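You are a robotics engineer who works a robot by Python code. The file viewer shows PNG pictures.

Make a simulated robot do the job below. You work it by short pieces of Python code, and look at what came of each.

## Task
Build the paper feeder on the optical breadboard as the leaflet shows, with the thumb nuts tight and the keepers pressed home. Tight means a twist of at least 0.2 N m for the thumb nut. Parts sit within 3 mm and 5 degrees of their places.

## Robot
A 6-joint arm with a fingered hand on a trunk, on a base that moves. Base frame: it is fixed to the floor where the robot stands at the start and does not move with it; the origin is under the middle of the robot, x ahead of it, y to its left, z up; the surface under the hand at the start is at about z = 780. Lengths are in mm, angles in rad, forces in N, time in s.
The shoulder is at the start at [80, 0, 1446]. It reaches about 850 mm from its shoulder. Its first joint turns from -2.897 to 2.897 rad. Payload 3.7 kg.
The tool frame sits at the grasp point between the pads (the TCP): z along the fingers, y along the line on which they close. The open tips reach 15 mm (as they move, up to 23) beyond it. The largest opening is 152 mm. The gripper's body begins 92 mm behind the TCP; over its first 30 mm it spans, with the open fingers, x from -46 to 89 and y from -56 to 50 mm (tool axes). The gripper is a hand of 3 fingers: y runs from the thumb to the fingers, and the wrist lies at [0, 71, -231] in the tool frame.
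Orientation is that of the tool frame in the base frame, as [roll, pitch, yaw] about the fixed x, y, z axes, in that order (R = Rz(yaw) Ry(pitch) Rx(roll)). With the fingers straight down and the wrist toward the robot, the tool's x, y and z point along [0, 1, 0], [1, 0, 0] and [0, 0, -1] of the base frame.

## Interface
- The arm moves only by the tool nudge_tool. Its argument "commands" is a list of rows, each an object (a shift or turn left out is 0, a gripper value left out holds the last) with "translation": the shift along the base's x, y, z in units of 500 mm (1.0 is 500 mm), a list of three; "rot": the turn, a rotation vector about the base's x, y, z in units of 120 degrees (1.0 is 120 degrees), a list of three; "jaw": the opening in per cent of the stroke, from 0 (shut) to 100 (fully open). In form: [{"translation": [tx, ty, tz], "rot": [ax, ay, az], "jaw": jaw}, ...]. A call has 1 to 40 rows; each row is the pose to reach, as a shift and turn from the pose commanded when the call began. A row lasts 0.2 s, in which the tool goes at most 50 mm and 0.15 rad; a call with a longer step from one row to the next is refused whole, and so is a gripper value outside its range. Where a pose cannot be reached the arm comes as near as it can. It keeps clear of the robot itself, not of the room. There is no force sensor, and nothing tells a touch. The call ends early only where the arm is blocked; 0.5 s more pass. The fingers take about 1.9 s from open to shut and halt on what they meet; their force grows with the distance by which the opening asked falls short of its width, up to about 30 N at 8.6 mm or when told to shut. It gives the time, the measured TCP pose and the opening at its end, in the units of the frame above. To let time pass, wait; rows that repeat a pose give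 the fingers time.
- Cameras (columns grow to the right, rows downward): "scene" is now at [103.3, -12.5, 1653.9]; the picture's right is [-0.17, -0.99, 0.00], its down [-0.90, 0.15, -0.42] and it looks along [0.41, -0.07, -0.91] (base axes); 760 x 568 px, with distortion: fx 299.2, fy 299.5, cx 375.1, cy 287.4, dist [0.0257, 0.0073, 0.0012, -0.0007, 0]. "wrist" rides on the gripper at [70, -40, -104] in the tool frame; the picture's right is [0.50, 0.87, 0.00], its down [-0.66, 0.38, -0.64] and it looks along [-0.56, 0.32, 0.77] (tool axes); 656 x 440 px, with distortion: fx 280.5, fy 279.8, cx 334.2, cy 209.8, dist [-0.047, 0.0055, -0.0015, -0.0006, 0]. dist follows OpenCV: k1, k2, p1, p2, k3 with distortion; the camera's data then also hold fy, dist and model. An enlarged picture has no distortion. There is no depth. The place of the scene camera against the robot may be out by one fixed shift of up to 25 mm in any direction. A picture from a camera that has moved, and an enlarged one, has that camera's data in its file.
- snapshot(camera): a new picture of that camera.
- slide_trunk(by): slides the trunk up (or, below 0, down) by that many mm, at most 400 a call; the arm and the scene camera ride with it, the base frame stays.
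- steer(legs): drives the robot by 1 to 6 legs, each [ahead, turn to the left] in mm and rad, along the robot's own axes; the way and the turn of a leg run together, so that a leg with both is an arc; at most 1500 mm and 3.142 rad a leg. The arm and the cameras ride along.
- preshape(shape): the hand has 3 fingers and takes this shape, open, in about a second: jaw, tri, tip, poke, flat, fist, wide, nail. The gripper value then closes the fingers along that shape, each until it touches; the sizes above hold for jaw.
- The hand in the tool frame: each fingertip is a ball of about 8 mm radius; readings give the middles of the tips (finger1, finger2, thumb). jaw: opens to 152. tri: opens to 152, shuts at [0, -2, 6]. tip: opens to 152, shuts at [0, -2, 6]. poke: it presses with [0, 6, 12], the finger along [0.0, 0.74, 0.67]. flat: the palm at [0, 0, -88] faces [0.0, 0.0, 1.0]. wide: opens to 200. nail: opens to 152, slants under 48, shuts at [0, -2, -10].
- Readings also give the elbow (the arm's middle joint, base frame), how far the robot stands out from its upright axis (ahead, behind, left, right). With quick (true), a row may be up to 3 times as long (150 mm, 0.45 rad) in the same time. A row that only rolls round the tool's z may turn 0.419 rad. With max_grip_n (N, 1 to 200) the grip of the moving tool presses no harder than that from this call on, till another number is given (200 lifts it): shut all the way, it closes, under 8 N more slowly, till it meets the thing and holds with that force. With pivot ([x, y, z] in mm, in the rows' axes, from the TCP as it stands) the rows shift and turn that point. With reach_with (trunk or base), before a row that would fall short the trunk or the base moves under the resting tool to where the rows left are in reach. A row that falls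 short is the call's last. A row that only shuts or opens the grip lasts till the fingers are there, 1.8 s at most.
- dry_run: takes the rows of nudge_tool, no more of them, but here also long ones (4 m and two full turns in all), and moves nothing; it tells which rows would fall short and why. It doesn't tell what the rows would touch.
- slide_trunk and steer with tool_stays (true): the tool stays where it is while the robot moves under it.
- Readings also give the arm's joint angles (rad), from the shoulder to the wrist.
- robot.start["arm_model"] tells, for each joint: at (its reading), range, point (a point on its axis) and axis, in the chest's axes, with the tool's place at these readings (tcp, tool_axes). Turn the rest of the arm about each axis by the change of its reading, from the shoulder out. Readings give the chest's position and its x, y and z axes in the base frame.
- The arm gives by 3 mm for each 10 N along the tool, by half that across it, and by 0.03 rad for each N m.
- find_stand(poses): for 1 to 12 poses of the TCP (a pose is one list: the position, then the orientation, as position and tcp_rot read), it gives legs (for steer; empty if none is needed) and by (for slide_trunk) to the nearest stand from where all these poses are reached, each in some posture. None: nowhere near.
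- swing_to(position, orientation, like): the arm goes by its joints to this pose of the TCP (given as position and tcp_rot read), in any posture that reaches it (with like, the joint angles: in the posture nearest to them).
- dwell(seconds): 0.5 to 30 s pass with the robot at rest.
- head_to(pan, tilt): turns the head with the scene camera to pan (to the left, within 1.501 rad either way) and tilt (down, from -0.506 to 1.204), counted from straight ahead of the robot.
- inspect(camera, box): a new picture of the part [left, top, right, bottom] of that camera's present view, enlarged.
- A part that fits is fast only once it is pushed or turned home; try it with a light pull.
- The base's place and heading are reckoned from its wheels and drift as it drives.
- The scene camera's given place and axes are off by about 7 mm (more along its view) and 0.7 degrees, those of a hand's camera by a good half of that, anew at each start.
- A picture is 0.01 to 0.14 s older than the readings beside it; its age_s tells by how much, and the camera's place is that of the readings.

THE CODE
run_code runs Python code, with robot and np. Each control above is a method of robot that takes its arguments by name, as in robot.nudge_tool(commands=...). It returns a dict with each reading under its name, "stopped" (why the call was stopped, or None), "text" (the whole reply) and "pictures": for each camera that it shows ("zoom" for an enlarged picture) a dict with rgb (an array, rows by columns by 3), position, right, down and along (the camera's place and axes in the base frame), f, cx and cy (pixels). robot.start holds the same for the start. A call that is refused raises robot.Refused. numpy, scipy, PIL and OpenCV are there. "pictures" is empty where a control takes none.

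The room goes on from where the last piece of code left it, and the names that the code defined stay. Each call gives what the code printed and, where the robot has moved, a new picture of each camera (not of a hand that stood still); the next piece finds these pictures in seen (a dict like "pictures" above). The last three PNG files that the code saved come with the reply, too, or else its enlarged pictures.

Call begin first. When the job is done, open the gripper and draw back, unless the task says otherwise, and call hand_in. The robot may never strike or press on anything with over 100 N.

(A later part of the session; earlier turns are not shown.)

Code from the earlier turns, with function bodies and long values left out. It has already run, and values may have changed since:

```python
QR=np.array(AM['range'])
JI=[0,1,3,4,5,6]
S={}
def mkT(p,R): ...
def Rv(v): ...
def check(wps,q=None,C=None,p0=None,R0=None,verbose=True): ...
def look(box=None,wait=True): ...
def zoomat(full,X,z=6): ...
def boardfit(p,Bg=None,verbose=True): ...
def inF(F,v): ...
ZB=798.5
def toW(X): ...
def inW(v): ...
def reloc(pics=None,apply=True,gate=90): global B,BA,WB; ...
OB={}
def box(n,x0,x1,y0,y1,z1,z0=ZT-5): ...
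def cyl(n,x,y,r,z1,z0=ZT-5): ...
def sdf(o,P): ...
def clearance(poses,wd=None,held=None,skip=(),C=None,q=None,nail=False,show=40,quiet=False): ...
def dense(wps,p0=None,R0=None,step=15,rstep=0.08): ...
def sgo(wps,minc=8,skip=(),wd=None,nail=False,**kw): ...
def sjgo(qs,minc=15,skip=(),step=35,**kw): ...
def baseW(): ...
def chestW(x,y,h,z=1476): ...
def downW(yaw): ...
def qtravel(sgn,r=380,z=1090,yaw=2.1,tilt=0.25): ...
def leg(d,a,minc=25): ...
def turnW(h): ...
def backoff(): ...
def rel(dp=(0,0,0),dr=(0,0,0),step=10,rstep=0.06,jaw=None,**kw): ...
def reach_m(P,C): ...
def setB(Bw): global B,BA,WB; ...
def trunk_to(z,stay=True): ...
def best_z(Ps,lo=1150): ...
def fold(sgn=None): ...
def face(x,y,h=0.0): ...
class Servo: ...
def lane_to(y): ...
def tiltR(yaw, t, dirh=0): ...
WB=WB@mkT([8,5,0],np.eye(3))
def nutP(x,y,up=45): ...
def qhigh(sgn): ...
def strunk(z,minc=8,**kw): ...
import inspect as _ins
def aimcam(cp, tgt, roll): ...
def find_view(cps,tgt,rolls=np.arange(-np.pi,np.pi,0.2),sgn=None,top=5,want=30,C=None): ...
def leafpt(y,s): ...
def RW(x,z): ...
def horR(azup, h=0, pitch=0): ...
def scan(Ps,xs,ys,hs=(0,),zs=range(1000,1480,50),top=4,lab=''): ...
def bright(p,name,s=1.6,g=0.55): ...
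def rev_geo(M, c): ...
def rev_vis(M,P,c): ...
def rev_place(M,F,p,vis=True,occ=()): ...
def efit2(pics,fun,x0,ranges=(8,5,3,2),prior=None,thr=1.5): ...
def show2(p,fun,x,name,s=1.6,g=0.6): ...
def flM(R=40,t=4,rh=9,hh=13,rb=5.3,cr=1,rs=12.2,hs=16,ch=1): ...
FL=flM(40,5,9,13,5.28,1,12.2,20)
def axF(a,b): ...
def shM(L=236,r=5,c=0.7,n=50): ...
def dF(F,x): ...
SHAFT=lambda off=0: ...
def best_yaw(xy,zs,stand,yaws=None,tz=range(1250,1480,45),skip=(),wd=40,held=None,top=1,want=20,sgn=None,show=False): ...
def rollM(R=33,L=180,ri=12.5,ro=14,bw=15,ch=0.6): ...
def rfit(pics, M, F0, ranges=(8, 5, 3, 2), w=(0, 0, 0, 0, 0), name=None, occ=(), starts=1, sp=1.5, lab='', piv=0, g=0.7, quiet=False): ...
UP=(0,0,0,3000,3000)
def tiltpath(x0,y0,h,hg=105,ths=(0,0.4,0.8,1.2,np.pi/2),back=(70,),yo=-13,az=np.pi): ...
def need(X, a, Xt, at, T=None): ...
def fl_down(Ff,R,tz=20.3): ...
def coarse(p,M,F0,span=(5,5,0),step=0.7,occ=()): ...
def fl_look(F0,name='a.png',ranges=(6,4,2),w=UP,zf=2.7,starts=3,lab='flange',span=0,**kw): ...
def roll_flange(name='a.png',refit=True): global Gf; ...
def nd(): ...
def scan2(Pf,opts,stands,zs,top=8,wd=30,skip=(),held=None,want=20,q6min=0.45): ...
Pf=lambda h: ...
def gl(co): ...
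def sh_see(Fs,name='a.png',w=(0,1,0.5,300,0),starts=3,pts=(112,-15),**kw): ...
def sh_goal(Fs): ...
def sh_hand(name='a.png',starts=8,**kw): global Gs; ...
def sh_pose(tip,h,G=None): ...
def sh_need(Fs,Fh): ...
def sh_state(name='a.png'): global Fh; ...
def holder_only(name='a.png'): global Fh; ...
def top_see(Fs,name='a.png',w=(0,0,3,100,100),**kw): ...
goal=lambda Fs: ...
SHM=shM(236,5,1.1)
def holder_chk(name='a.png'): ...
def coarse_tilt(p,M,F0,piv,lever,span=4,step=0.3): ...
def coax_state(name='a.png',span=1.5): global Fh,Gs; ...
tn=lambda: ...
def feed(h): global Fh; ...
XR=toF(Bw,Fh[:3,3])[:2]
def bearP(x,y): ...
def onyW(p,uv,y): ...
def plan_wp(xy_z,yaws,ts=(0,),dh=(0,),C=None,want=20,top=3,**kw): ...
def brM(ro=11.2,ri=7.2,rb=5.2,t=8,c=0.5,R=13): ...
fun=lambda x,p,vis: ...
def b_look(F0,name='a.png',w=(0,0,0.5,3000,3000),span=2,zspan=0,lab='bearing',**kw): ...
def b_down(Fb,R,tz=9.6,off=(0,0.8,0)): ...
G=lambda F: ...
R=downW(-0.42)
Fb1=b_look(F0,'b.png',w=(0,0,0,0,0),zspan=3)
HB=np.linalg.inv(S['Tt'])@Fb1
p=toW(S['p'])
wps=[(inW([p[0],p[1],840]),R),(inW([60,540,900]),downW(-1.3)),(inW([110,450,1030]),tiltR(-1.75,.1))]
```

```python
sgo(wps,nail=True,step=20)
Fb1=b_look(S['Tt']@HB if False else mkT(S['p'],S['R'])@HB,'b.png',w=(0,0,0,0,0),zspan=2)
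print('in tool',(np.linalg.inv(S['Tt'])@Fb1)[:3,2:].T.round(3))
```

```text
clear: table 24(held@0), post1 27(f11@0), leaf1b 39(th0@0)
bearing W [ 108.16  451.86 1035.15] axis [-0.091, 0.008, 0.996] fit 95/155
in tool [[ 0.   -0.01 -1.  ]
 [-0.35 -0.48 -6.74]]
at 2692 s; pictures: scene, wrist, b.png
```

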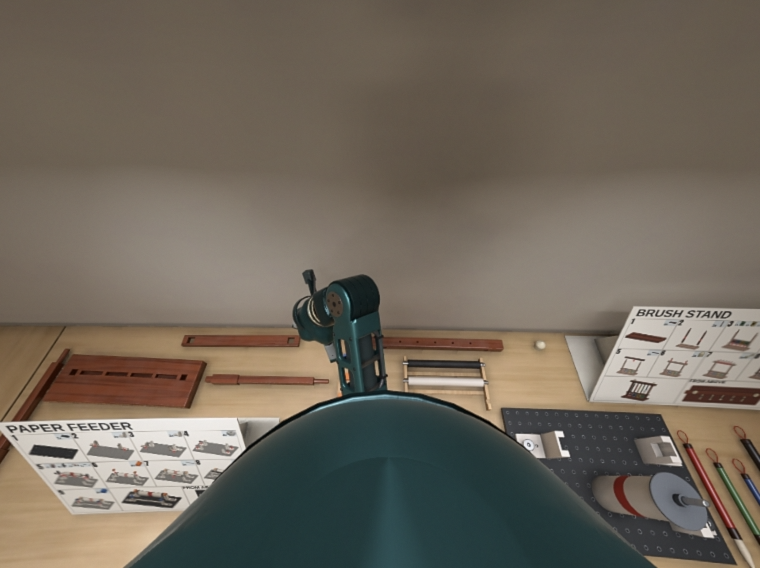

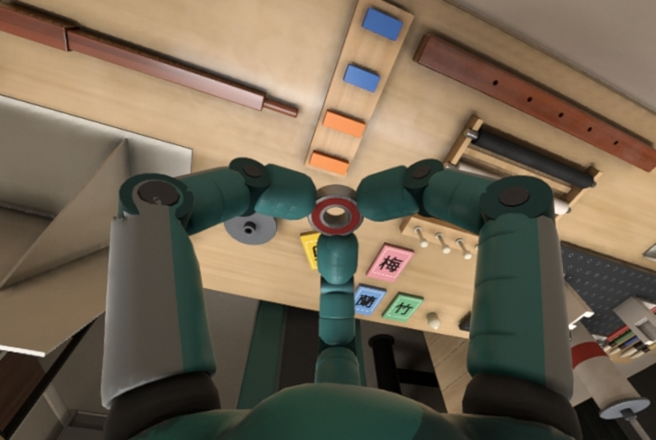

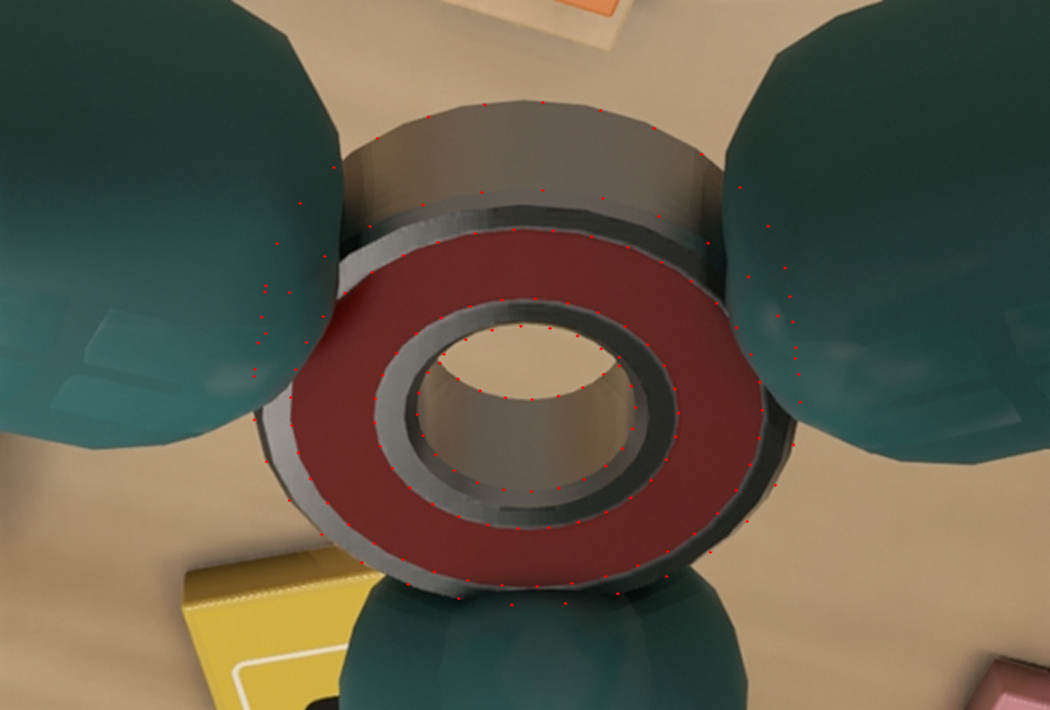

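```python
HB=np.linalg.inv(S['Tt'])@Fb1
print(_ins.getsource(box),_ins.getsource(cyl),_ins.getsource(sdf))
for n in ['leaf2','leaf2s','fin1','fin2','brushes','cards','bar1','bar2','pegb','pegs','desk2','d2box','table','TL','TLs','TLf','SL','roll','flB','shaft']:
    o=OB[n]; print(n,[np.round(a,1).tolist() if not isinstance(a,str) else a for a in o] if isinstance(o,(list,tuple)) else o)
```

```text
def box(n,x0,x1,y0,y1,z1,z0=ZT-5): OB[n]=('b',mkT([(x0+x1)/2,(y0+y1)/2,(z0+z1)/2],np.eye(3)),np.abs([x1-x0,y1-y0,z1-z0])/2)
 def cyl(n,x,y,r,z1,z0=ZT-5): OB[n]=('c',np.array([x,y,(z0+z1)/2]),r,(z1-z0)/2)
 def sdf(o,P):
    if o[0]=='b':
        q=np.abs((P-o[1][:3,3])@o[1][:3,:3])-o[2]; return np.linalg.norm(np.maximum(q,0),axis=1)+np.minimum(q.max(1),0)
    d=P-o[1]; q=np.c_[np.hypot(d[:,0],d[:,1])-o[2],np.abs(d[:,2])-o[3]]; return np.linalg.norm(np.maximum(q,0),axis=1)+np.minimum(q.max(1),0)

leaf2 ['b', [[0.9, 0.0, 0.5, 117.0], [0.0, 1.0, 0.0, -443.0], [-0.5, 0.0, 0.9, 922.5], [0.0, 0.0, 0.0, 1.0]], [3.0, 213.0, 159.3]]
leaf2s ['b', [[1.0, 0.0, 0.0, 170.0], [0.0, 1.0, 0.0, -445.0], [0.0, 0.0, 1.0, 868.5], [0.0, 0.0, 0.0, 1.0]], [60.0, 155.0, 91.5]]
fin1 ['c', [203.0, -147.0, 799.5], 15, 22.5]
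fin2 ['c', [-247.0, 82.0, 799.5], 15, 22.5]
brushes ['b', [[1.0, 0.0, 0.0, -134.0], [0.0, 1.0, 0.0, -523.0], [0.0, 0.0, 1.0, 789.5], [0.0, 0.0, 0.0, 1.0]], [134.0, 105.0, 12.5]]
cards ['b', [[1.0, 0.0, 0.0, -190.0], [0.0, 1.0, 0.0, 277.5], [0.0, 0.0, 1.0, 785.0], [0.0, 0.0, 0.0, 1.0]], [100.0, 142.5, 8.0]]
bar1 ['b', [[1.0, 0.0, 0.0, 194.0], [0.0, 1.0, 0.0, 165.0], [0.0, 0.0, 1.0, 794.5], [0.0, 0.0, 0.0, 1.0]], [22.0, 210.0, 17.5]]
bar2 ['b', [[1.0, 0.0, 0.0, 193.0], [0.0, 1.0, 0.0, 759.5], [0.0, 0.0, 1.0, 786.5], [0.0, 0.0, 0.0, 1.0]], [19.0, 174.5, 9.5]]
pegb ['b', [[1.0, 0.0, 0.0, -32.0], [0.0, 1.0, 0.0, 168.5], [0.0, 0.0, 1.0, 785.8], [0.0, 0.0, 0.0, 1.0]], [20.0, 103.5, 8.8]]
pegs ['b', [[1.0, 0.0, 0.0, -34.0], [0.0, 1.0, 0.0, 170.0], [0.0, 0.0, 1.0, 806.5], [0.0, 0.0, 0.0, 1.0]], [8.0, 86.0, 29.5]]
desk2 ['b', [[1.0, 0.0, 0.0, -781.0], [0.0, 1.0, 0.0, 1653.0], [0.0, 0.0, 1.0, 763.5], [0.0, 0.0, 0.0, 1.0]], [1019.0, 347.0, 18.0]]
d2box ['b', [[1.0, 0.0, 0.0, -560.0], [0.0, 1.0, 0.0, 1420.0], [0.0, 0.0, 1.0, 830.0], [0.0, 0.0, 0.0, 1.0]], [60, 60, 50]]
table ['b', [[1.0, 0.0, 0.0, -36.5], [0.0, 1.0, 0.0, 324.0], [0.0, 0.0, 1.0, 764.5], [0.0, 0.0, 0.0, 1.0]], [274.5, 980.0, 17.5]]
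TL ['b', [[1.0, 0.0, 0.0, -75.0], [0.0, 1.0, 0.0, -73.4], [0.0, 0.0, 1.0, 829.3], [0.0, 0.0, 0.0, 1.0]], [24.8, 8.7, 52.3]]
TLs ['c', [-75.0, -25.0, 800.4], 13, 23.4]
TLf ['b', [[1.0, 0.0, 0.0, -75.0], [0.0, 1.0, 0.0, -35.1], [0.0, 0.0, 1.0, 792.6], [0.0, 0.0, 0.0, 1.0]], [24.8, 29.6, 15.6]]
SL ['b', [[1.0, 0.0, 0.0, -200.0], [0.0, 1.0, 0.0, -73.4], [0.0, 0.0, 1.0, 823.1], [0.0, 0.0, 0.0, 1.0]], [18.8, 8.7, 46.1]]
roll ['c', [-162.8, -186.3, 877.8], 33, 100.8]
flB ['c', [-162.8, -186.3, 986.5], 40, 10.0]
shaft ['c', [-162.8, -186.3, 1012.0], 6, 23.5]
at 2692 s; pictures: none, as the robot has not moved
```

```python
def rollpose(tip,h,th,s=27,hg=115,az=np.pi,yo=-13,lat=7.6):
    # tool pose: shaft tip centre at tip (W), roll leaning by th toward heading h, shaft out by s
    d=np.array([np.cos(h),np.sin(h),0]); u=d*np.sin(th)+np.array([0,0,np.cos(th)]); v=d*np.cos(th)-np.array([0,0,np.sin(th)])
    c=np.array(tip,float)+u*(s+hg)-v*lat; R_=horR(az,h,th); return (inW(c)-R_@[0,yo,6],R_)
def laypath(side,h,hg=115):
    tip=[-195,-87,ZB+4] if side=='L' else [-195,-288,ZB+4]
    P=[rollpose([XR[0],XR[1],ZB],0,0,0,hg,lat=0)]; P=[(P[0][0]-70*P[0][1][:,2],P[0][1])]+P
    P+=[rollpose([XR[0],XR[1],ZB+2],0,0.4,12,hg),rollpose([XR[0],XR[1],ZB+3],0,0.8,23,hg)]
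    P+=[rollpose(tip,h,0.85,26,hg),rollpose(np.array(tip)+[0,0,12],h,1.2,27,hg),rollpose(np.array(tip)+[0,0,35],h,1.57,27,hg)]
    P+=[rollpose([-300,-187,ZB+27],0,1.57,27,hg)]
    return P
stands=[(x,y,0) for x in (-640,-570,-500,-430) for y in (-200,-100,0,100,200,300)]
res=scan2(lambda o: laypath('L' if o<0 else 'R',o),[-0.9,-1.1,0.9,1.1],stands,range(1250,1480,45),wd=90,skip=('roll','flB','shaft'),top=12)
```

```text
m 0.07 c 27 -0.9 (-570, 200, 0) 1250 [1.5, 0.01, 1.71, 1.43, -0.81, -2.94] [0.74, 0.53, 1.54, -0.49, -1.56, -2.44]
m 0.06 c 27 -1.1 (-570, 200, 0) 1250 [1.5, 0.01, 1.71, 1.43, -0.81, -2.94] [0.74, 0.53, 1.54, -0.49, -1.56, -2.44]
at 2692 s; pictures: none, as the robot has not moved
```

```python
print(QR.round(2))
for st_,z in [((-500,200,0),1396),((-500,200,0),1300),((-570,200,0),1300),((-570,100,0),1300),((-640,0,0),1300),((-500,300,0),1300)]:
    C=chestW(*st_,z)
    for h in (-0.9,0.9):
        out=[reach_m(P,C) for P in laypath('L' if h<0 else 'R',h)]
        print(st_,z,h,[round(float(m),2) for m,q in out])
C=chestW(-500,200,0,1396)
for h in (-0.9,0.9):
    for P in laypath('L' if h<0 else 'R',h):
        m,q=reach_m(P,C); print(round(m,2),None if q is None else q[JI].round(2))
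```

```text
[[-2.86  2.86]
 [-1.15  2.16]
 [ 0.    0.  ]
 [ 0.03  2.57]
 [-2.86  2.86]
 [-2.01  0.96]
 [-3.    3.  ]]
(-500, 200, 0) 1396 -0.9 [0.31, 0.3, -0.02, 0.32, 0.21, 0.47, 0.16, 0.46]
(-500, 200, 0) 1396 0.9 [0.31, 0.3, -0.02, 0.32, 0.39, 0.29, 0.15, 0.46]
(-500, 200, 0) 1300 -0.9 [-0.09, -0.08, 0.21, 0.37, 0.29, 0.23, 0.18, 0.5]
(-500, 200, 0) 1300 0.9 [-0.09, -0.08, 0.21, 0.37, 0.14, 0.09, 0.09, 0.5]
(-570, 200, 0) 1300 -0.9 [-0.08, -0.05, 0.28, 0.49, 0.37, 0.26, -9.0, 0.59]
(-570, 200, 0) 1300 0.9 [-0.08, -0.05, 0.28, 0.49, 0.12, 0.03, -0.02, 0.59]
(-570, 100, 0) 1300 -0.9 [-0.12, -0.06, 0.03, 0.3, 0.16, 0.05, 0.03, 0.4]
(-570, 100, 0) 1300 0.9 [-0.12, -0.06, 0.03, 0.3, -0.13, -0.11, -0.09, 0.4]
(-640, 0, 0) 1300 -0.9 [-0.31, -0.15, 0.01, 0.34, -0.03, -0.07, -0.02, 0.28]
(-640, 0, 0) 1300 0.9 [-0.31, -0.15, 0.01, 0.34, 0.09, 0.15, 0.19, 0.28]
(-500, 300, 0) 1300 -0.9 [0.07, 0.09, 0.25, 0.55, 0.47, 0.45, -9.0, 0.45]
(-500, 300, 0) 1300 0.9 [0.07, 0.09, 0.25, 0.55, -9.0, 0.32, 0.25, 0.45]
0.31 [ 1.73  0.16  0.93  1.84 -1.1   2.6 ]
0.3 [ 1.5   0.15  0.95  1.98 -0.91  2.52]
-0.02 [ 1.31  0.05  1.48  1.09 -0.62 -3.02]
0.32 [ 1.02  0.17  1.57  0.17 -0.75 -2.36]
0.21 [ 0.64  0.06  1.72 -0.87 -1.37 -1.05]
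0.47 [ 0.7   0.36  1.36 -0.76 -1.53 -1.28]
0.16 [ 0.74  0.8   0.51 -0.69 -1.47 -1.28]
0.46 [ 0.86  0.31  1.35 -0.48 -1.14 -2.34]
0.31 [ 1.73  0.16  0.93  1.84 -1.1   2.6 ]
0.3 [ 1.5   0.15  0.95  1.98 -0.91  2.52]
-0.02 [ 1.31  0.05  1.48  1.09 -0.62 -3.02]
0.32 [ 1.02  0.17  1.57  0.17 -0.75 -2.36]
0.39 [ 1.32  0.68  0.74  0.97 -1.27  2.54]
0.29 [ 1.14  0.45  1.22  0.62 -1.18  2.72]
0.15 [ 0.92  0.33  1.36  0.19 -1.02  2.85]
0.46 [ 0.86  0.31  1.35 -0.48 -1.14 -2.34]
at 2692 s; pictures: none, as the robot has not moved
```

```python
def rollpose(tip,h,th,s=27,hg=115,az=np.pi,yo=-13,lat=7.6,tw=0):
    d=np.array([np.cos(h),np.sin(h),0]); u=d*np.sin(th)+np.array([0,0,np.cos(th)]); v=d*np.cos(th)-np.array([0,0,np.sin(th)])
    c=np.array(tip,float)+u*(s+hg)-v*lat; R_=Rv(WB[:3,:3]@u*tw)@horR(az,h,th); return (inW(c)-R_@[0,yo,6],R_)
def laypath(h0,h,az,hg=115):
    tip=np.array([-195,-87,ZB+4] if h<0 else [-195,-288,ZB+4]); kw=dict(hg=hg,az=az); x=np.array([XR[0],XR[1],ZB+2])
    P=[rollpose(x,h0,0,0,lat=0,**kw)]; P=[(P[0][0]-70*P[0][1][:,2],P[0][1])]+P
    P+=[rollpose(x,h0+(h-h0)*0.3,0.4,12,**kw),rollpose(x,h0+(h-h0)*0.7,0.8,23,**kw)]
    P+=[rollpose(tip,h,0.85,26,**kw),rollpose(tip+[0,0,12],h,1.2,27,**kw),rollpose(tip+[0,0,25],h,1.45,27,**kw)]
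    return P
def pathscore(Ps,stand,zs):
    # best trunk height for each pose, joints tracked without wrap
    out=[]
    for P in Ps:
        row=[]
        for z in zs:
            m,q=reach_m(P,chestW(*stand,z))
            if m>0.02: row.append((min(m,abs(q[5])-0.25),z,q))
        if not row: return None
        out.append(row)
    best=[(min(m,0.4),0,[z],[q]) for m,z,q in out[0]]
    for row in out[1:]:
        nb=[]
        for m,z,q in row:
            c=[(min(b[0],m),b[1]+abs(z-b[2][-1]),b[2]+[z],b[3]+[q]) for b in best if np.abs(q-b[3][-1]).max()<1.3 and abs(z-b[2][-1])<=60]
            if c: nb.append(max(c,key=lambda a:a[0]-a[1]*0.0004))
        best=nb
        if not best: return None
    return max(best,key=lambda a:a[0]-a[1]*0.0004)
import time; t0=time.time(); res=[]
for az in (np.pi,0):
  for h0,h in [(0,-0.9),(-0.4,-0.9),(0,0.9),(0.4,0.9),(-0.8,-0.9),(0.8,0.9)]:
    Ps=laypath(h0,h,az)
    for st_ in [(x,y,0) for x in (-720,-640,-560,-480,-400) for y in (-300,-150,0,100,200,300)]:
        b=pathscore(Ps,st_,range(1150,1480,54))
        if b: res.append((b[0]-b[1]*0.0004,az,h0,h,st_,b))
res.sort(key=lambda a:-a[0]); print(time.time()-t0)
for r_ in res[:14]: print(round(r_[5][0],2),np.round(r_[1:4],2),r_[4],r_[5][2],r_[5][3][1][JI].round(2),r_[5][3][-1][JI].round(2))
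```

```text
1.092275857925415
0.38 [ 0.  -0.4 -0.9] (-640, 200, 0) [1366, 1312, 1258, 1258, 1258, 1258, 1258] [ 1.19  0.35  1.01  1.59 -1.49 -0.21] [ 0.86  0.96  0.73  0.69 -1.54  1.6 ]
0.32 [ 0.  -0.8 -0.9] (-720, -300, 0) [1150, 1150, 1150, 1150, 1150, 1204, 1204] [-0.73  0.17  1.91 -1.15 -0.94  2.5 ] [-0.16  0.63  1.62  0.23 -1.58  2.67]
0.29 [ 0.   0.  -0.9] (-720, 0, 0) [1366, 1366, 1366, 1366, 1366, 1366, 1366] [ 0.84  0.3   0.87  1.58 -1.54 -0.4 ] [ 0.47  0.68  0.89  0.62 -1.21  1.84]
0.32 [ 3.14  0.   -0.9 ] (-480, 300, 0) [1150, 1150, 1150, 1150, 1204, 1258, 1258] [ 1.57  0.35  1.64  1.24 -0.94 -2.61] [ 0.89  0.85  0.96 -0.7  -1.66 -1.64]
0.33 [ 0.  -0.4 -0.9] (-720, 100, 0) [1420, 1366, 1312, 1258, 1258, 1258, 1258] [ 0.87  0.27  0.92  1.73 -1.2  -0.41] [ 0.63  0.91  0.83  0.64 -1.44  1.81]
0.26 [ 0.  -0.8 -0.9] (-480, 300, 0) [1366, 1312, 1312, 1312, 1312, 1312, 1258] [ 1.54  0.26  1.15  1.59 -1.44 -0.16] [ 1.19  0.98  0.69  0.71 -1.74  1.33]
0.21 [3.14 0.   0.9 ] (-720, -300, 0) [1420, 1420, 1420, 1420, 1420, 1420, 1420] [-0.69  0.26  0.67 -1.68 -1.42  0.64] [-0.33  0.59  0.85 -0.61 -1.02 -1.89]
0.25 [ 3.14  0.   -0.9 ] (-400, 300, 0) [1150, 1150, 1150, 1150, 1204, 1258, 1258] [ 1.77  0.37  1.61  1.36 -1.11 -2.69] [ 1.02  0.68  1.3  -0.69 -1.72 -1.84]
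0.24 [3.14 0.   0.9 ] (-480, 200, 0) [1420, 1420, 1474, 1474, 1420, 1420, 1420] [ 1.57  0.22  0.74  2.02 -1.02  2.4 ] [ 1.03  0.33  1.29  0.38 -1.01  2.73]
0.2 [ 0.  -0.4 -0.9] (-640, 100, 0) [1420, 1420, 1420, 1420, 1420, 1420, 1420] [ 1.07  0.25  0.7   1.69 -1.41 -0.64] [ 0.72  0.7   0.65  0.73 -1.19  1.47]
0.2 [3.14 0.8  0.9 ] (-720, 0, 0) [1150, 1150, 1150, 1150, 1150, 1150, 1150] [ 0.87  0.31  1.7   1.29 -1.03 -2.62] [ 0.32  0.77  1.58 -0.14 -1.65 -2.81]
0.19 [ 0.   0.  -0.9] (-720, 100, 0) [1150, 1150, 1150, 1150, 1150, 1150, 1150] [ 0.99  0.46  1.45  1.61 -1.69  0.35] [ 0.63  1.    1.05  0.64 -1.69  2.  ]
0.21 [ 0.  -0.8 -0.9] (-400, 300, 0) [1366, 1366, 1366, 1366, 1366, 1366, 1312] [ 1.75  0.39  0.72  1.54 -1.64 -0.47] [ 1.33  0.85  0.76  0.69 -1.78  1.19]
0.19 [ 3.14  0.   -0.9 ] (-560, 300, 0) [1150, 1150, 1150, 1150, 1150, 1150, 1150] [ 1.37  0.37  1.61  1.11 -0.77 -2.54] [ 0.79  1.22  0.57 -0.72 -1.71 -1.55]
at 2692 s; pictures: none, as the robot has not moved
```

```python
for st_ in [(-720,0,0),(-640,0,0),(-560,0,0),(-500,0,0),(-560,-100,0)]:
    for sg in (1,-1):
        print(st_,sg,best_yaw(XR,[1085,1040,995],st_,skip=('roll','flB','shaft'),wd=24,top=3,sgn=sg))
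print(S['q'], qtravel(-1), qtravel(1))
```

```text
(-720, 0, 0) 1 [(0.43, 140.0, 2.1, 1475.0), (0.37, 140.0, 1.9, 1475.0), (0.32, 140.0, 2.1, 1430.0)]
(-720, 0, 0) -1 [(0.44, 141.0, -2.9, 1475.0), (0.39, 141.0, -2.7, 1475.0), (0.33, 141.0, -2.9, 1430.0)]
(-640, 0, 0) 1 [(0.31, 140.0, 2.1, 1475.0), (0.24, 140.0, 1.9, 1475.0), (0.21, 140.0, 2.3, 1475.0)]
(-640, 0, 0) -1 [(0.29, 141.0, -2.9, 1475.0), (0.28, 140.0, -3.1, 1475.0), (0.22, 141.0, -2.7, 1475.0)]
(-560, 0, 0) 1 [(0.22, 140.0, 2.1, 1475.0), (0.17, 140.0, 1.9, 1475.0), (0.12, 140.0, 2.3, 1475.0)]
(-560, 0, 0) -1 [(0.22, 140.0, 3.1, 1475.0), (0.21, 140.0, -3.1, 1475.0), (0.15, 141.0, -2.9, 1475.0)]
(-500, 0, 0) 1 [(0.09, 140.0, 1.9, 1475.0), (0.08, 141.0, 1.7, 1475.0), (0.07, 140.0, 2.1, 1475.0)]
(-500, 0, 0) -1 [(0.1, 140.0, -3.1, 1475.0), (0.09, 140.0, 3.1, 1475.0), (0.07, 139.0, 2.9, 1475.0)]
(-560, -100, 0) 1 [(0.12, 140.0, 2.3, 1475.0), (0.1, 140.0, 2.1, 1475.0), (0.1, 140.0, 2.5, 1475.0)]
(-560, -100, 0) -1 [(0.13, 141.0, -2.7, 1475.0), (0.11, 141.0, -2.9, 1475.0), (0.09, 140.0, -3.1, 1475.0)]
[-0.15  0.06  0.    2.27  0.68 -1.88  2.24] [ 0.29 -0.05  0.    2.46  0.78 -1.85  2.18] [-0.28 -0.06  0.    2.46 -0.78 -1.85 -2.18]
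at 2692 s; pictures: none, as the robot has not moved
```

```python
fold(); backoff(); print(baseW())
b=baseW(); tgt=np.array([-720,0.]); d=tgt-b[:2]; h=np.arctan2(d[1],d[0]); L=np.linalg.norm(d)
print(h,L)
turnW(h); leg(L,0); turnW(0); reloc(); print(baseW())
```

```text
clear: 
[-612.33  330.52    0.02]
-1.8857230940203227 347.62131008226254
reloc: 316 of 1200, turn 0.0151, shift [23.2  21.33] at [-80.  92.] spread [143. 420.]
[-717.29   -6.36   -0.  ]
at 2712 s; pictures: scene, wrist
```

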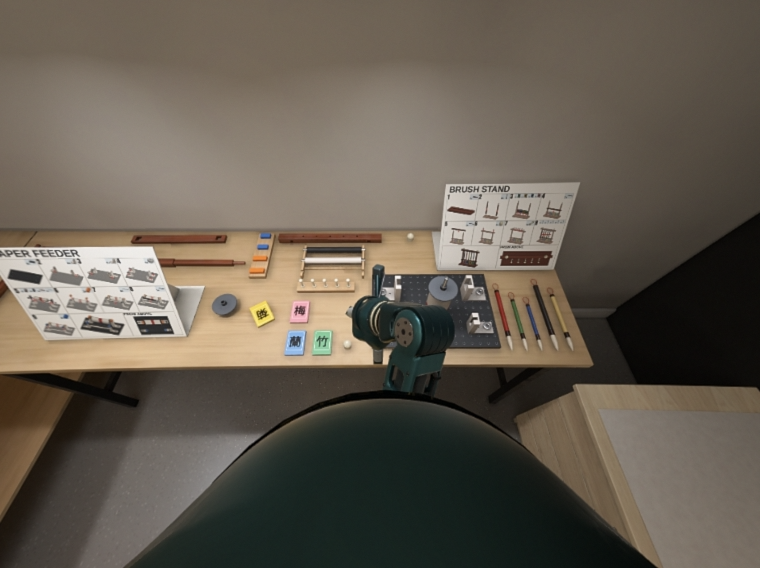

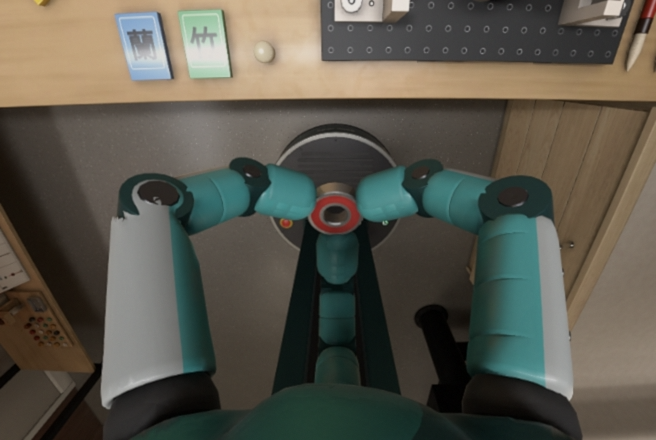

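```python
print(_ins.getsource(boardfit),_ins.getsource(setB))
import inspect as _i2
print([m for m in dir(Servo) if not m.startswith('__')])
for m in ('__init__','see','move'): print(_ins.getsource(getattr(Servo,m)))
R=downW(-2.9)
wps=[(inW([-250,-100,1110]),tiltR(-2.6,0.1)),(inW([XR[0],XR[1],1085]),R)]
check(wps); clearance(dense(wps),held=S['held'],nail=True,show=80)
```

```text
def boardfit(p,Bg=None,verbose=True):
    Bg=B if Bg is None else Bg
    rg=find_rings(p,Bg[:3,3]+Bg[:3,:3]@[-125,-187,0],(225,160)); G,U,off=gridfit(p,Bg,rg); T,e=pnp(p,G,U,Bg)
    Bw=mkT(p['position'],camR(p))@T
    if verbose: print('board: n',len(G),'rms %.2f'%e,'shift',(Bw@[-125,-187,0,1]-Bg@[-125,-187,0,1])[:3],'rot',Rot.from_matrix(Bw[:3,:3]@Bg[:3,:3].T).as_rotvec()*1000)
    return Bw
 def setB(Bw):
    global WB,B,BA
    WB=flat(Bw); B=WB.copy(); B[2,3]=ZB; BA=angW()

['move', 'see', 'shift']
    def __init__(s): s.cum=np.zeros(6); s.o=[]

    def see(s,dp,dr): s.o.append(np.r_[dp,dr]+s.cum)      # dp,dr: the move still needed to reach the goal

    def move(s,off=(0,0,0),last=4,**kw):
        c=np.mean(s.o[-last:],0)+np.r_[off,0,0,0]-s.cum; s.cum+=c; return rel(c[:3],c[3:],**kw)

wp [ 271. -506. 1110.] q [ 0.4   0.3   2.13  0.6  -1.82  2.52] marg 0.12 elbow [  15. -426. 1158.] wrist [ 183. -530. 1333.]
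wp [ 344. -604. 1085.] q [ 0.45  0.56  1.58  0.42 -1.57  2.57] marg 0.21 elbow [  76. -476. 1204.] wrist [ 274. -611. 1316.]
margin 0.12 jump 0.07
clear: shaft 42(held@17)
at 2712 s; pictures: none, as the robot has not moved
```

```python
sgo(wps,nail=True,step=25)
f=look(); bright(f,'a.png')
Fs=mkT(inW([XR[0],XR[1],ZB+117.75]),WB[:3,:3])
bright(zoomat(f,inW([XR[0],XR[1],ZB+205]),3),'b.png')
```

```text
clear:
at 2716 s; pictures: scene, wrist, a.png, b.png
```

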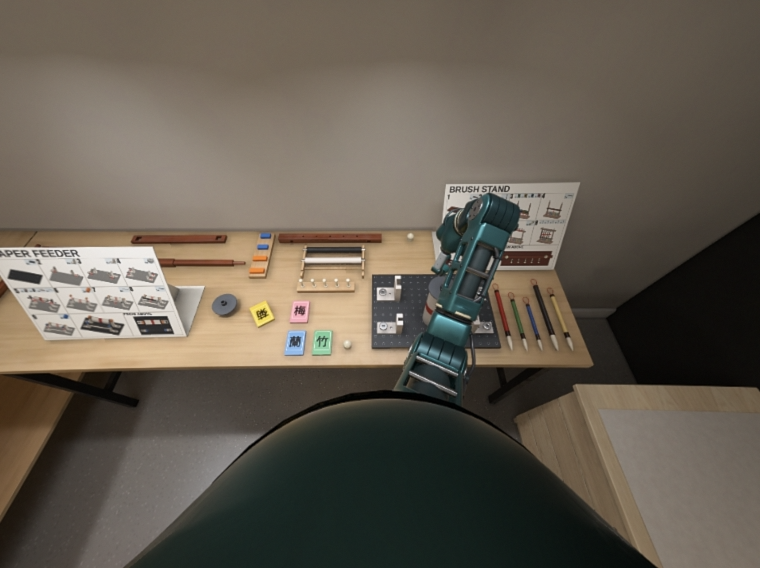

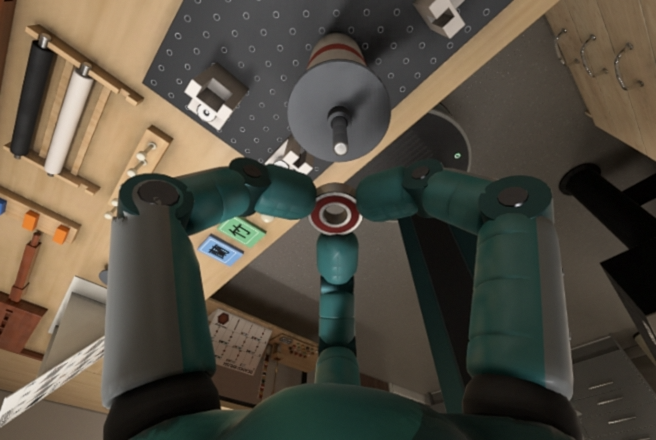

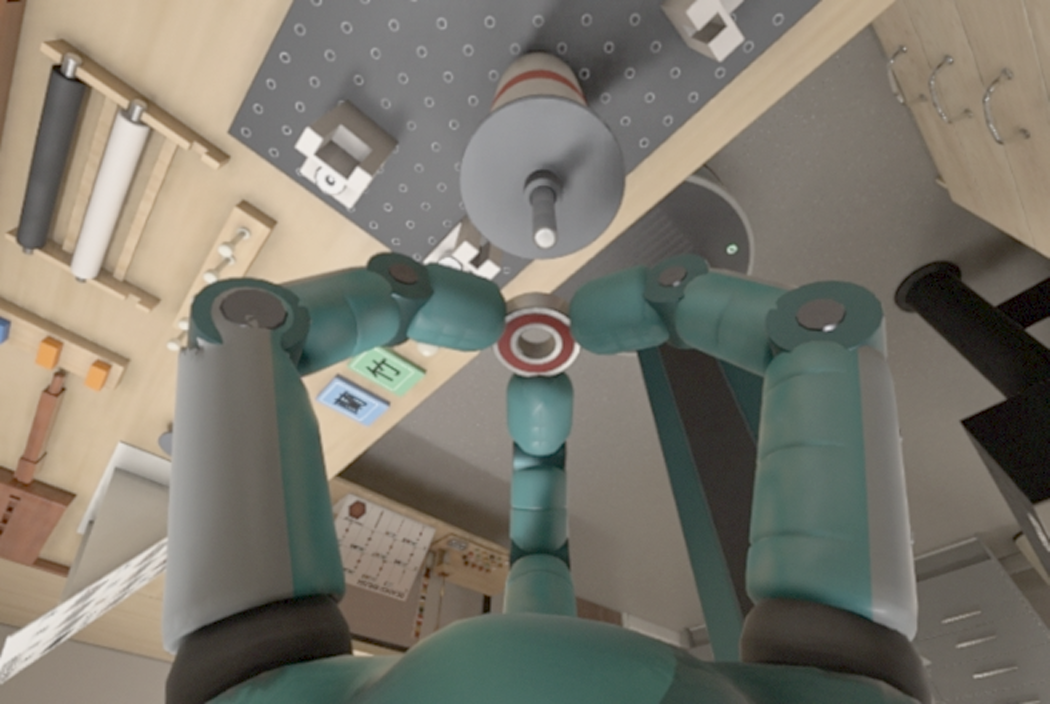

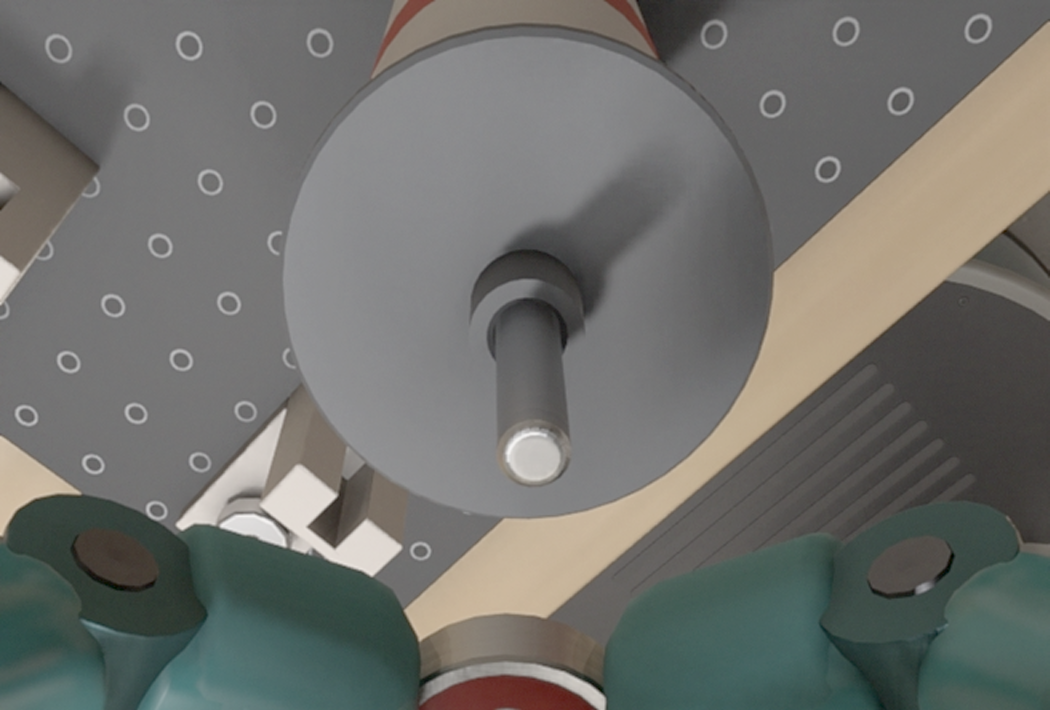

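```python
Bw=boardfit(f); setB(Bw)
print(UP)
Ff0=mkT(inW([XR[0],XR[1],ZB+180]),WB[:3,:3])
z1=zoomat(f,inF(Ff0,[0,0,8]),3.5)
F1=coarse(z1,FL,Ff0,(6,6,0),0.6)
FfB=rfit([z1],FL,F1,ranges=(8,4,2),w=(0,0,0,300,300),name='a.png',starts=3,sp=0.6,lab='flB')
Fs=FfB@mkT([0,0,55.5-117.75],np.eye(3))
zt=zoomat(f,inF(Fs,[0,0,100]),6)
Fs=rfit([zt],SHM,coarse(zt,SHM,Fs,(2,2,0),0.3),ranges=(6,3,2),w=(0,0,1,300,300),name='b.png',lab='shaft',g=0.9,starts=4,sp=0.4,piv=117.8)
print('top',toW(inF(Fs,[0,0,117.75])))
Fb1=b_look(mkT(S['p'],S['R'])@HB,'c.png',w=(0,0,0,0,0),zspan=2); print((np.linalg.inv(S['Tt'])@Fb1)[:3,2:].T.round(3))
```

```text
board: n 53 rms 0.08 shift [ 0.51 -0.48 -0.  ] rot [-0.76 -0.62  0.37]
(0, 0, 0, 3000, 3000)
flB W [-163.34 -186.82  978.58] axis [-0.0, -0.0, 1.0] fit 160/244
shaft W [-163.33 -186.24  916.08] axis [-0.008, -0.002, 1.0] fit 46/150
top [-164.32 -186.45 1033.82]
bearing W [-162.28 -183.14 1092.11] axis [0.026, -0.005, 1.0] fit 104/156
[[ 0.02 -0.02 -1.  ]
 [-0.03 -0.96 -6.19]]
at 2716 s; pictures: scene, wrist, a.png, b.png, c.png
```

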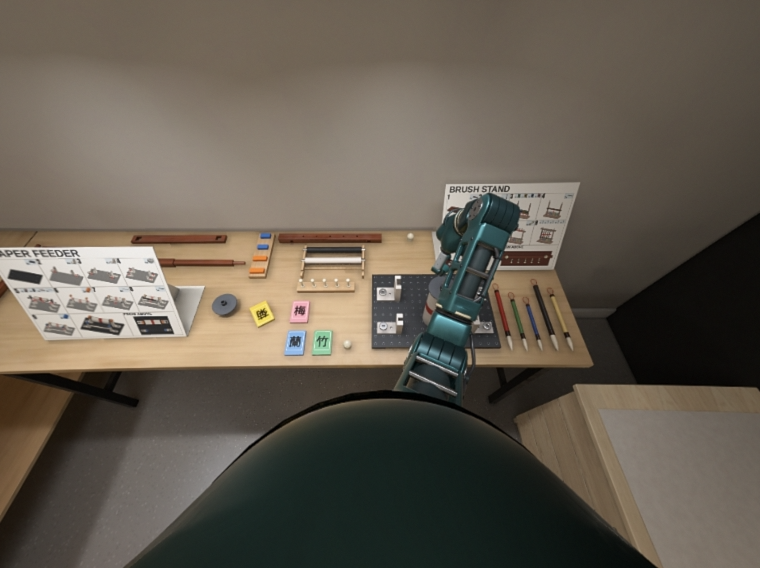

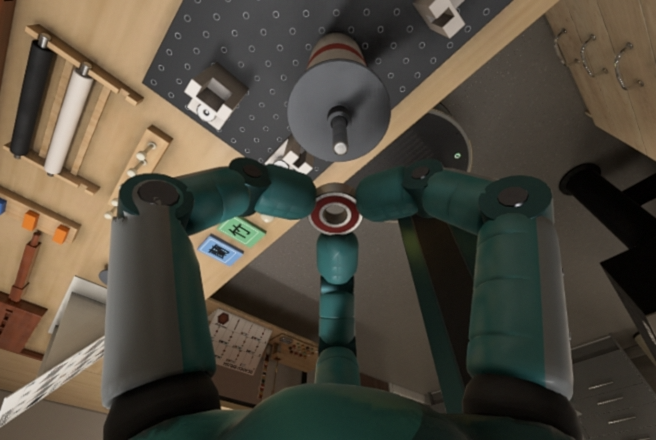

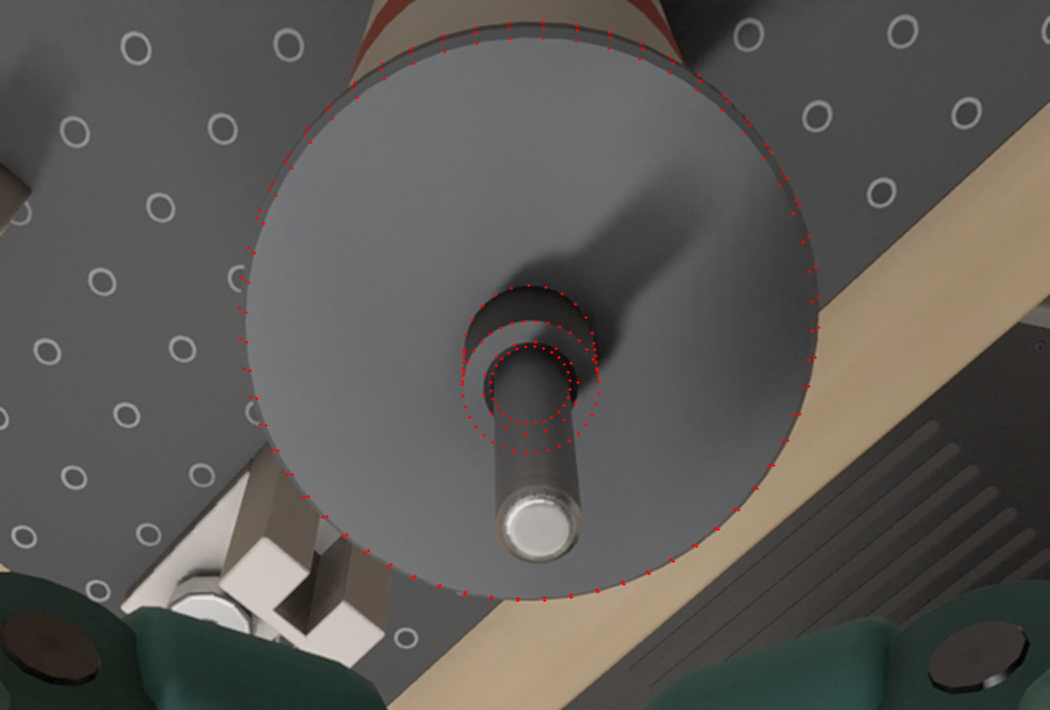

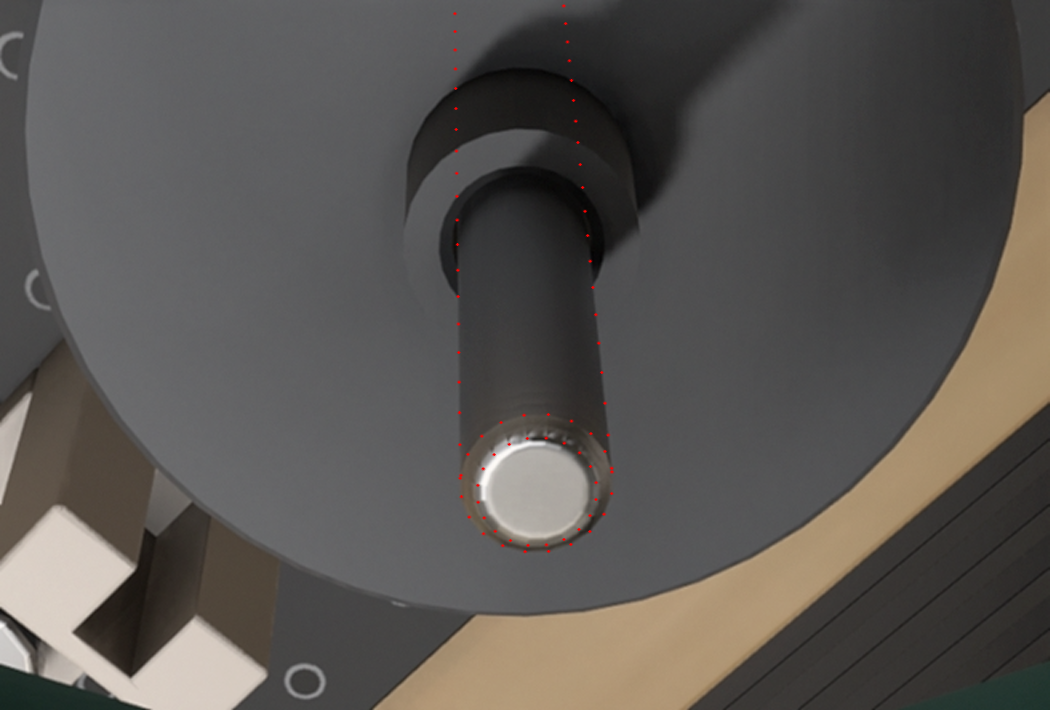

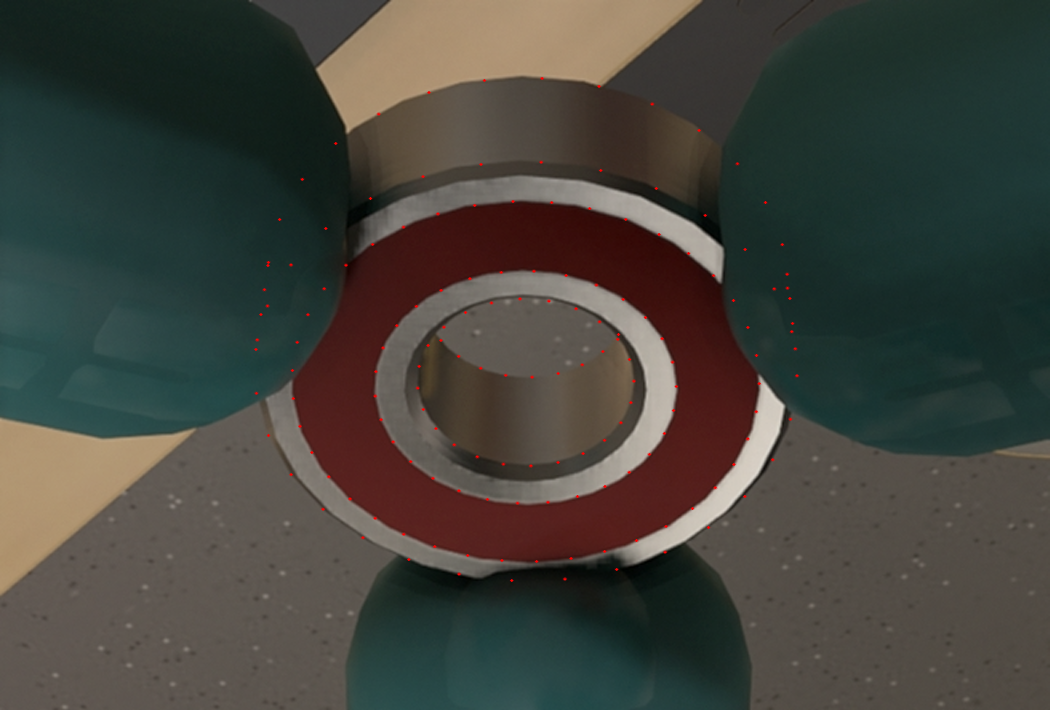

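```python
H2=np.linalg.inv(S['Tt'])@Fb1
def avgF(Fs_):
    o=np.mean([F[:3,3] for F in Fs_],0); a=np.mean([F[:3,2] for F in Fs_],0); a/=np.linalg.norm(a)
    F=Fs_[-1].copy(); c=np.cross(F[:3,2],a); F[:3,:3]=Rv(c)@F[:3,:3]; F[:3,3]=o; return F
HB=avgF([HB,H2]); print(HB[:3,2:].T.round(3))
def ontop(Fs,gap):
    X=S['Tt']@HB; dr=np.cross(X[:3,2],Fs[:3,2]); tgt=inF(Fs,[0,0,117.75+4+gap]); dp=tgt-X[:3,3]-np.cross(dr,X[:3,3]-S['Tt'][:3,3]); return dp,dr
dp,dr=ontop(Fs,14); print(dp,dr); rel(dp,dr,step=8)
def seeBS(FfB,name='b.png'):
    f=look(); z1=zoomat(f,inF(FfB,[0,0,8]),3.2)
    FfB=rfit([z1],FL,coarse(z1,FL,FfB,(2,2,0),0.5),ranges=(6,3,2),w=(0,0,0.3,300,300),name='a.png',starts=3,sp=0.6,lab='flB')
    return f,FfB
rS=np.linalg.inv(FfB)@Fs
f,FfB=seeBS(FfB); Fs=FfB@rS
zt=zoomat(f,inF(Fs,[0,0,110]),6)
Fs=rfit([zt],SHM,coarse(zt,SHM,Fs,(1,1,0),0.25),ranges=(5,3,2),w=(0,0,1,300,300),name='b.png',lab='shaft',g=0.9,starts=4,sp=0.3,piv=117.8)
print('top',toW(inF(Fs,[0,0,117.75])),'by flange',toW(inF(FfB@rS,[0,0,117.75])),'bearing',toW((S['Tt']@HB)[:3,3])); print(ontop(Fs,14))
```

```text
[[ 0.01 -0.02 -1.  ]
 [-0.19 -0.72 -6.47]]
[ -2.23  -3.14 -40.58] [-0.   -0.03 -0.  ]
flB W [-163.29 -186.94  978.38] axis [-0.0, -0.001, 1.0] fit 135/243
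shaft W [-163.17 -186.17  914.75] axis [-0.009, -0.003, 1.0] fit 20/150
top [-164.25 -186.49 1032.49] by flange [-164.28 -186.62 1033.62] bearing [-165.01 -189.01 1051.54]
(array([ 0.94,  2.34, -1.04]), array([-0.,  0., -0.]))
at 2718 s; pictures: scene, wrist, a.png, b.png
```

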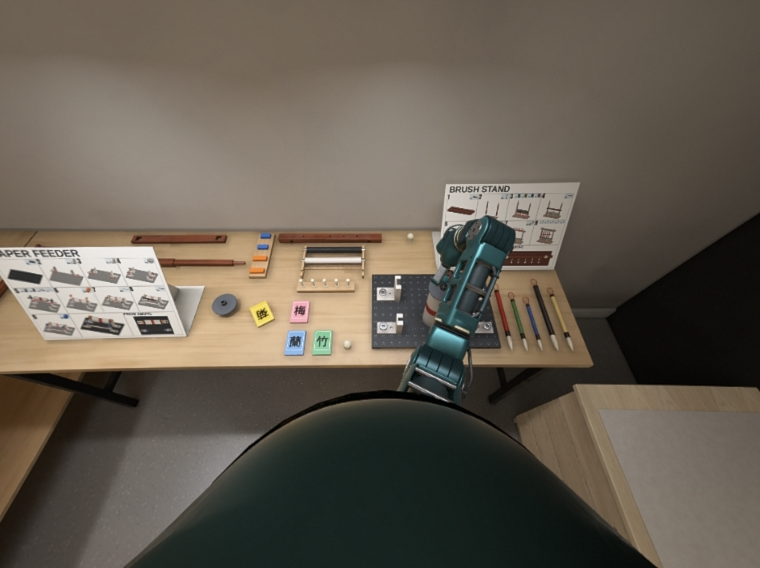

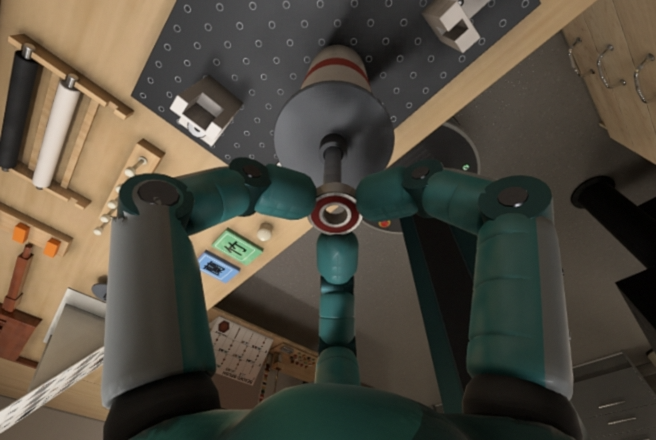

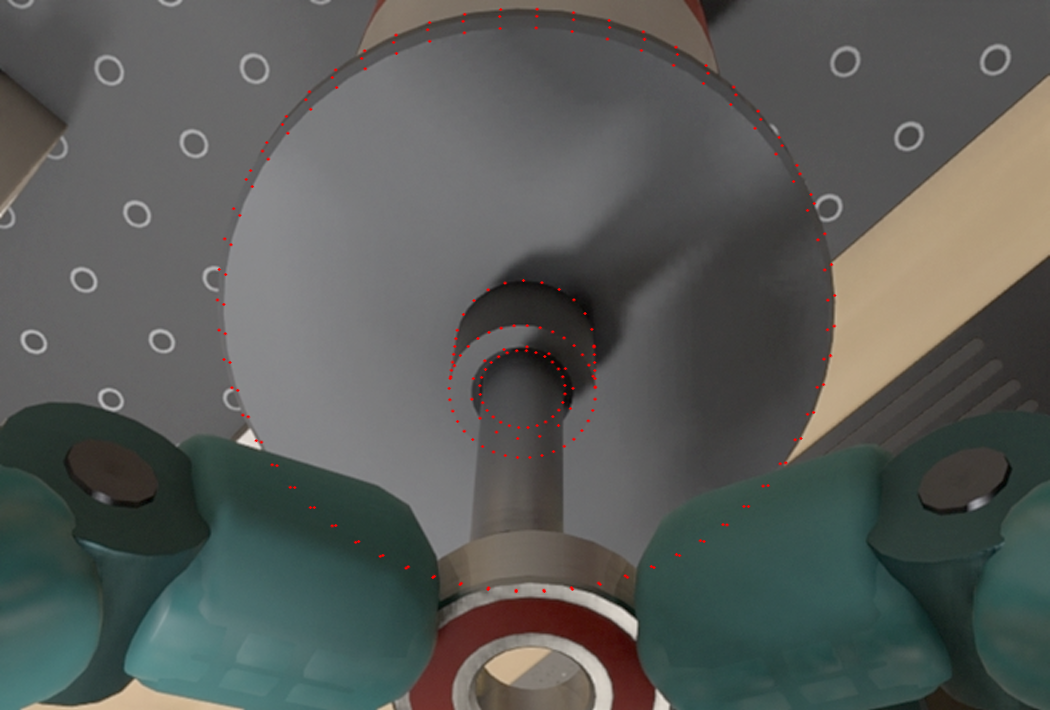

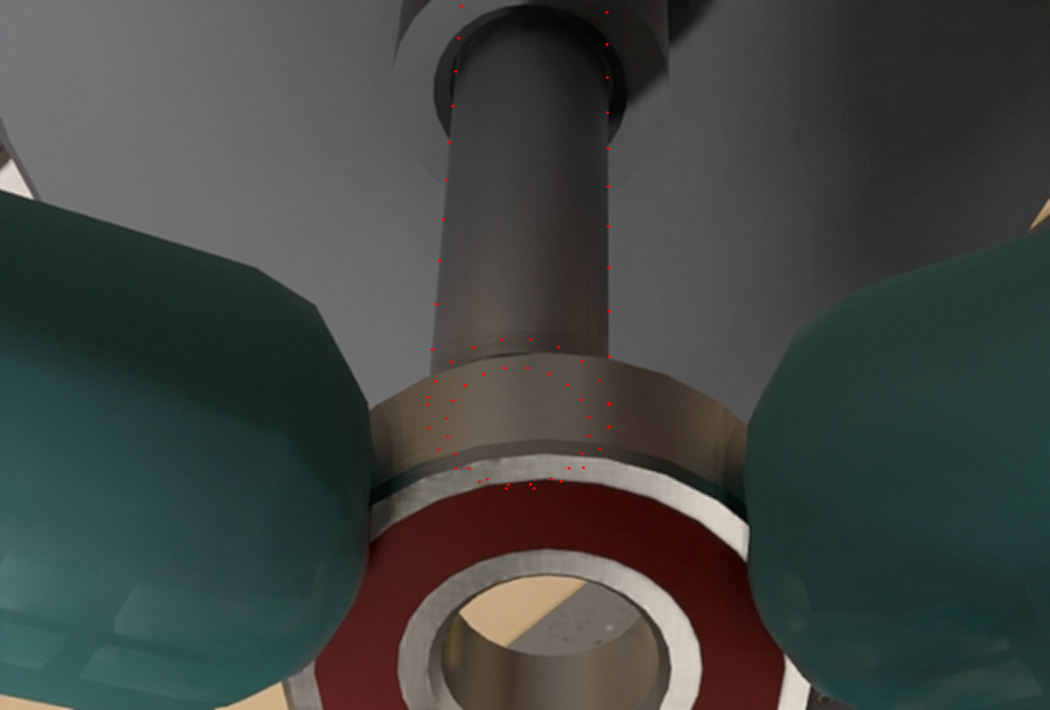

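```python
sv=Servo()
for gap in (8,4,1.5):
    Fs=FfB@rS; sv.see(*ontop(Fs,0)); sv.move([0,0,gap],step=3,last=2)
    f,FfB=seeBS(FfB); Fs=FfB@rS; e=ontop(Fs,0); print(gap,e[0],(e[1]*1000).round(1))
bright(zoomat(f,(S['Tt']@HB)[:3,3],6),'b.png')
```

```text
flB W [-163.8  -186.45  978.11] axis [0.0, -0.001, 1.0] fit 132/243
8 [-0.54 -0.85 -8.57] [-4.2  3.2 -0. ]
flB W [-163.62 -186.89  978.64] axis [-0.0, -0.0, 1.0] fit 125/243
4 [-0.12  0.26 -3.32] [ 2.2 -6.6  0. ]
flB W [-163.52 -187.19  978.61] axis [-0.001, -0.001, 1.0] fit 120/243
1.5 [-0.22  0.43 -1.62] [ 2.4 -6.   0. ]
at 2723 s; pictures: scene, wrist, a.png, b.png
```

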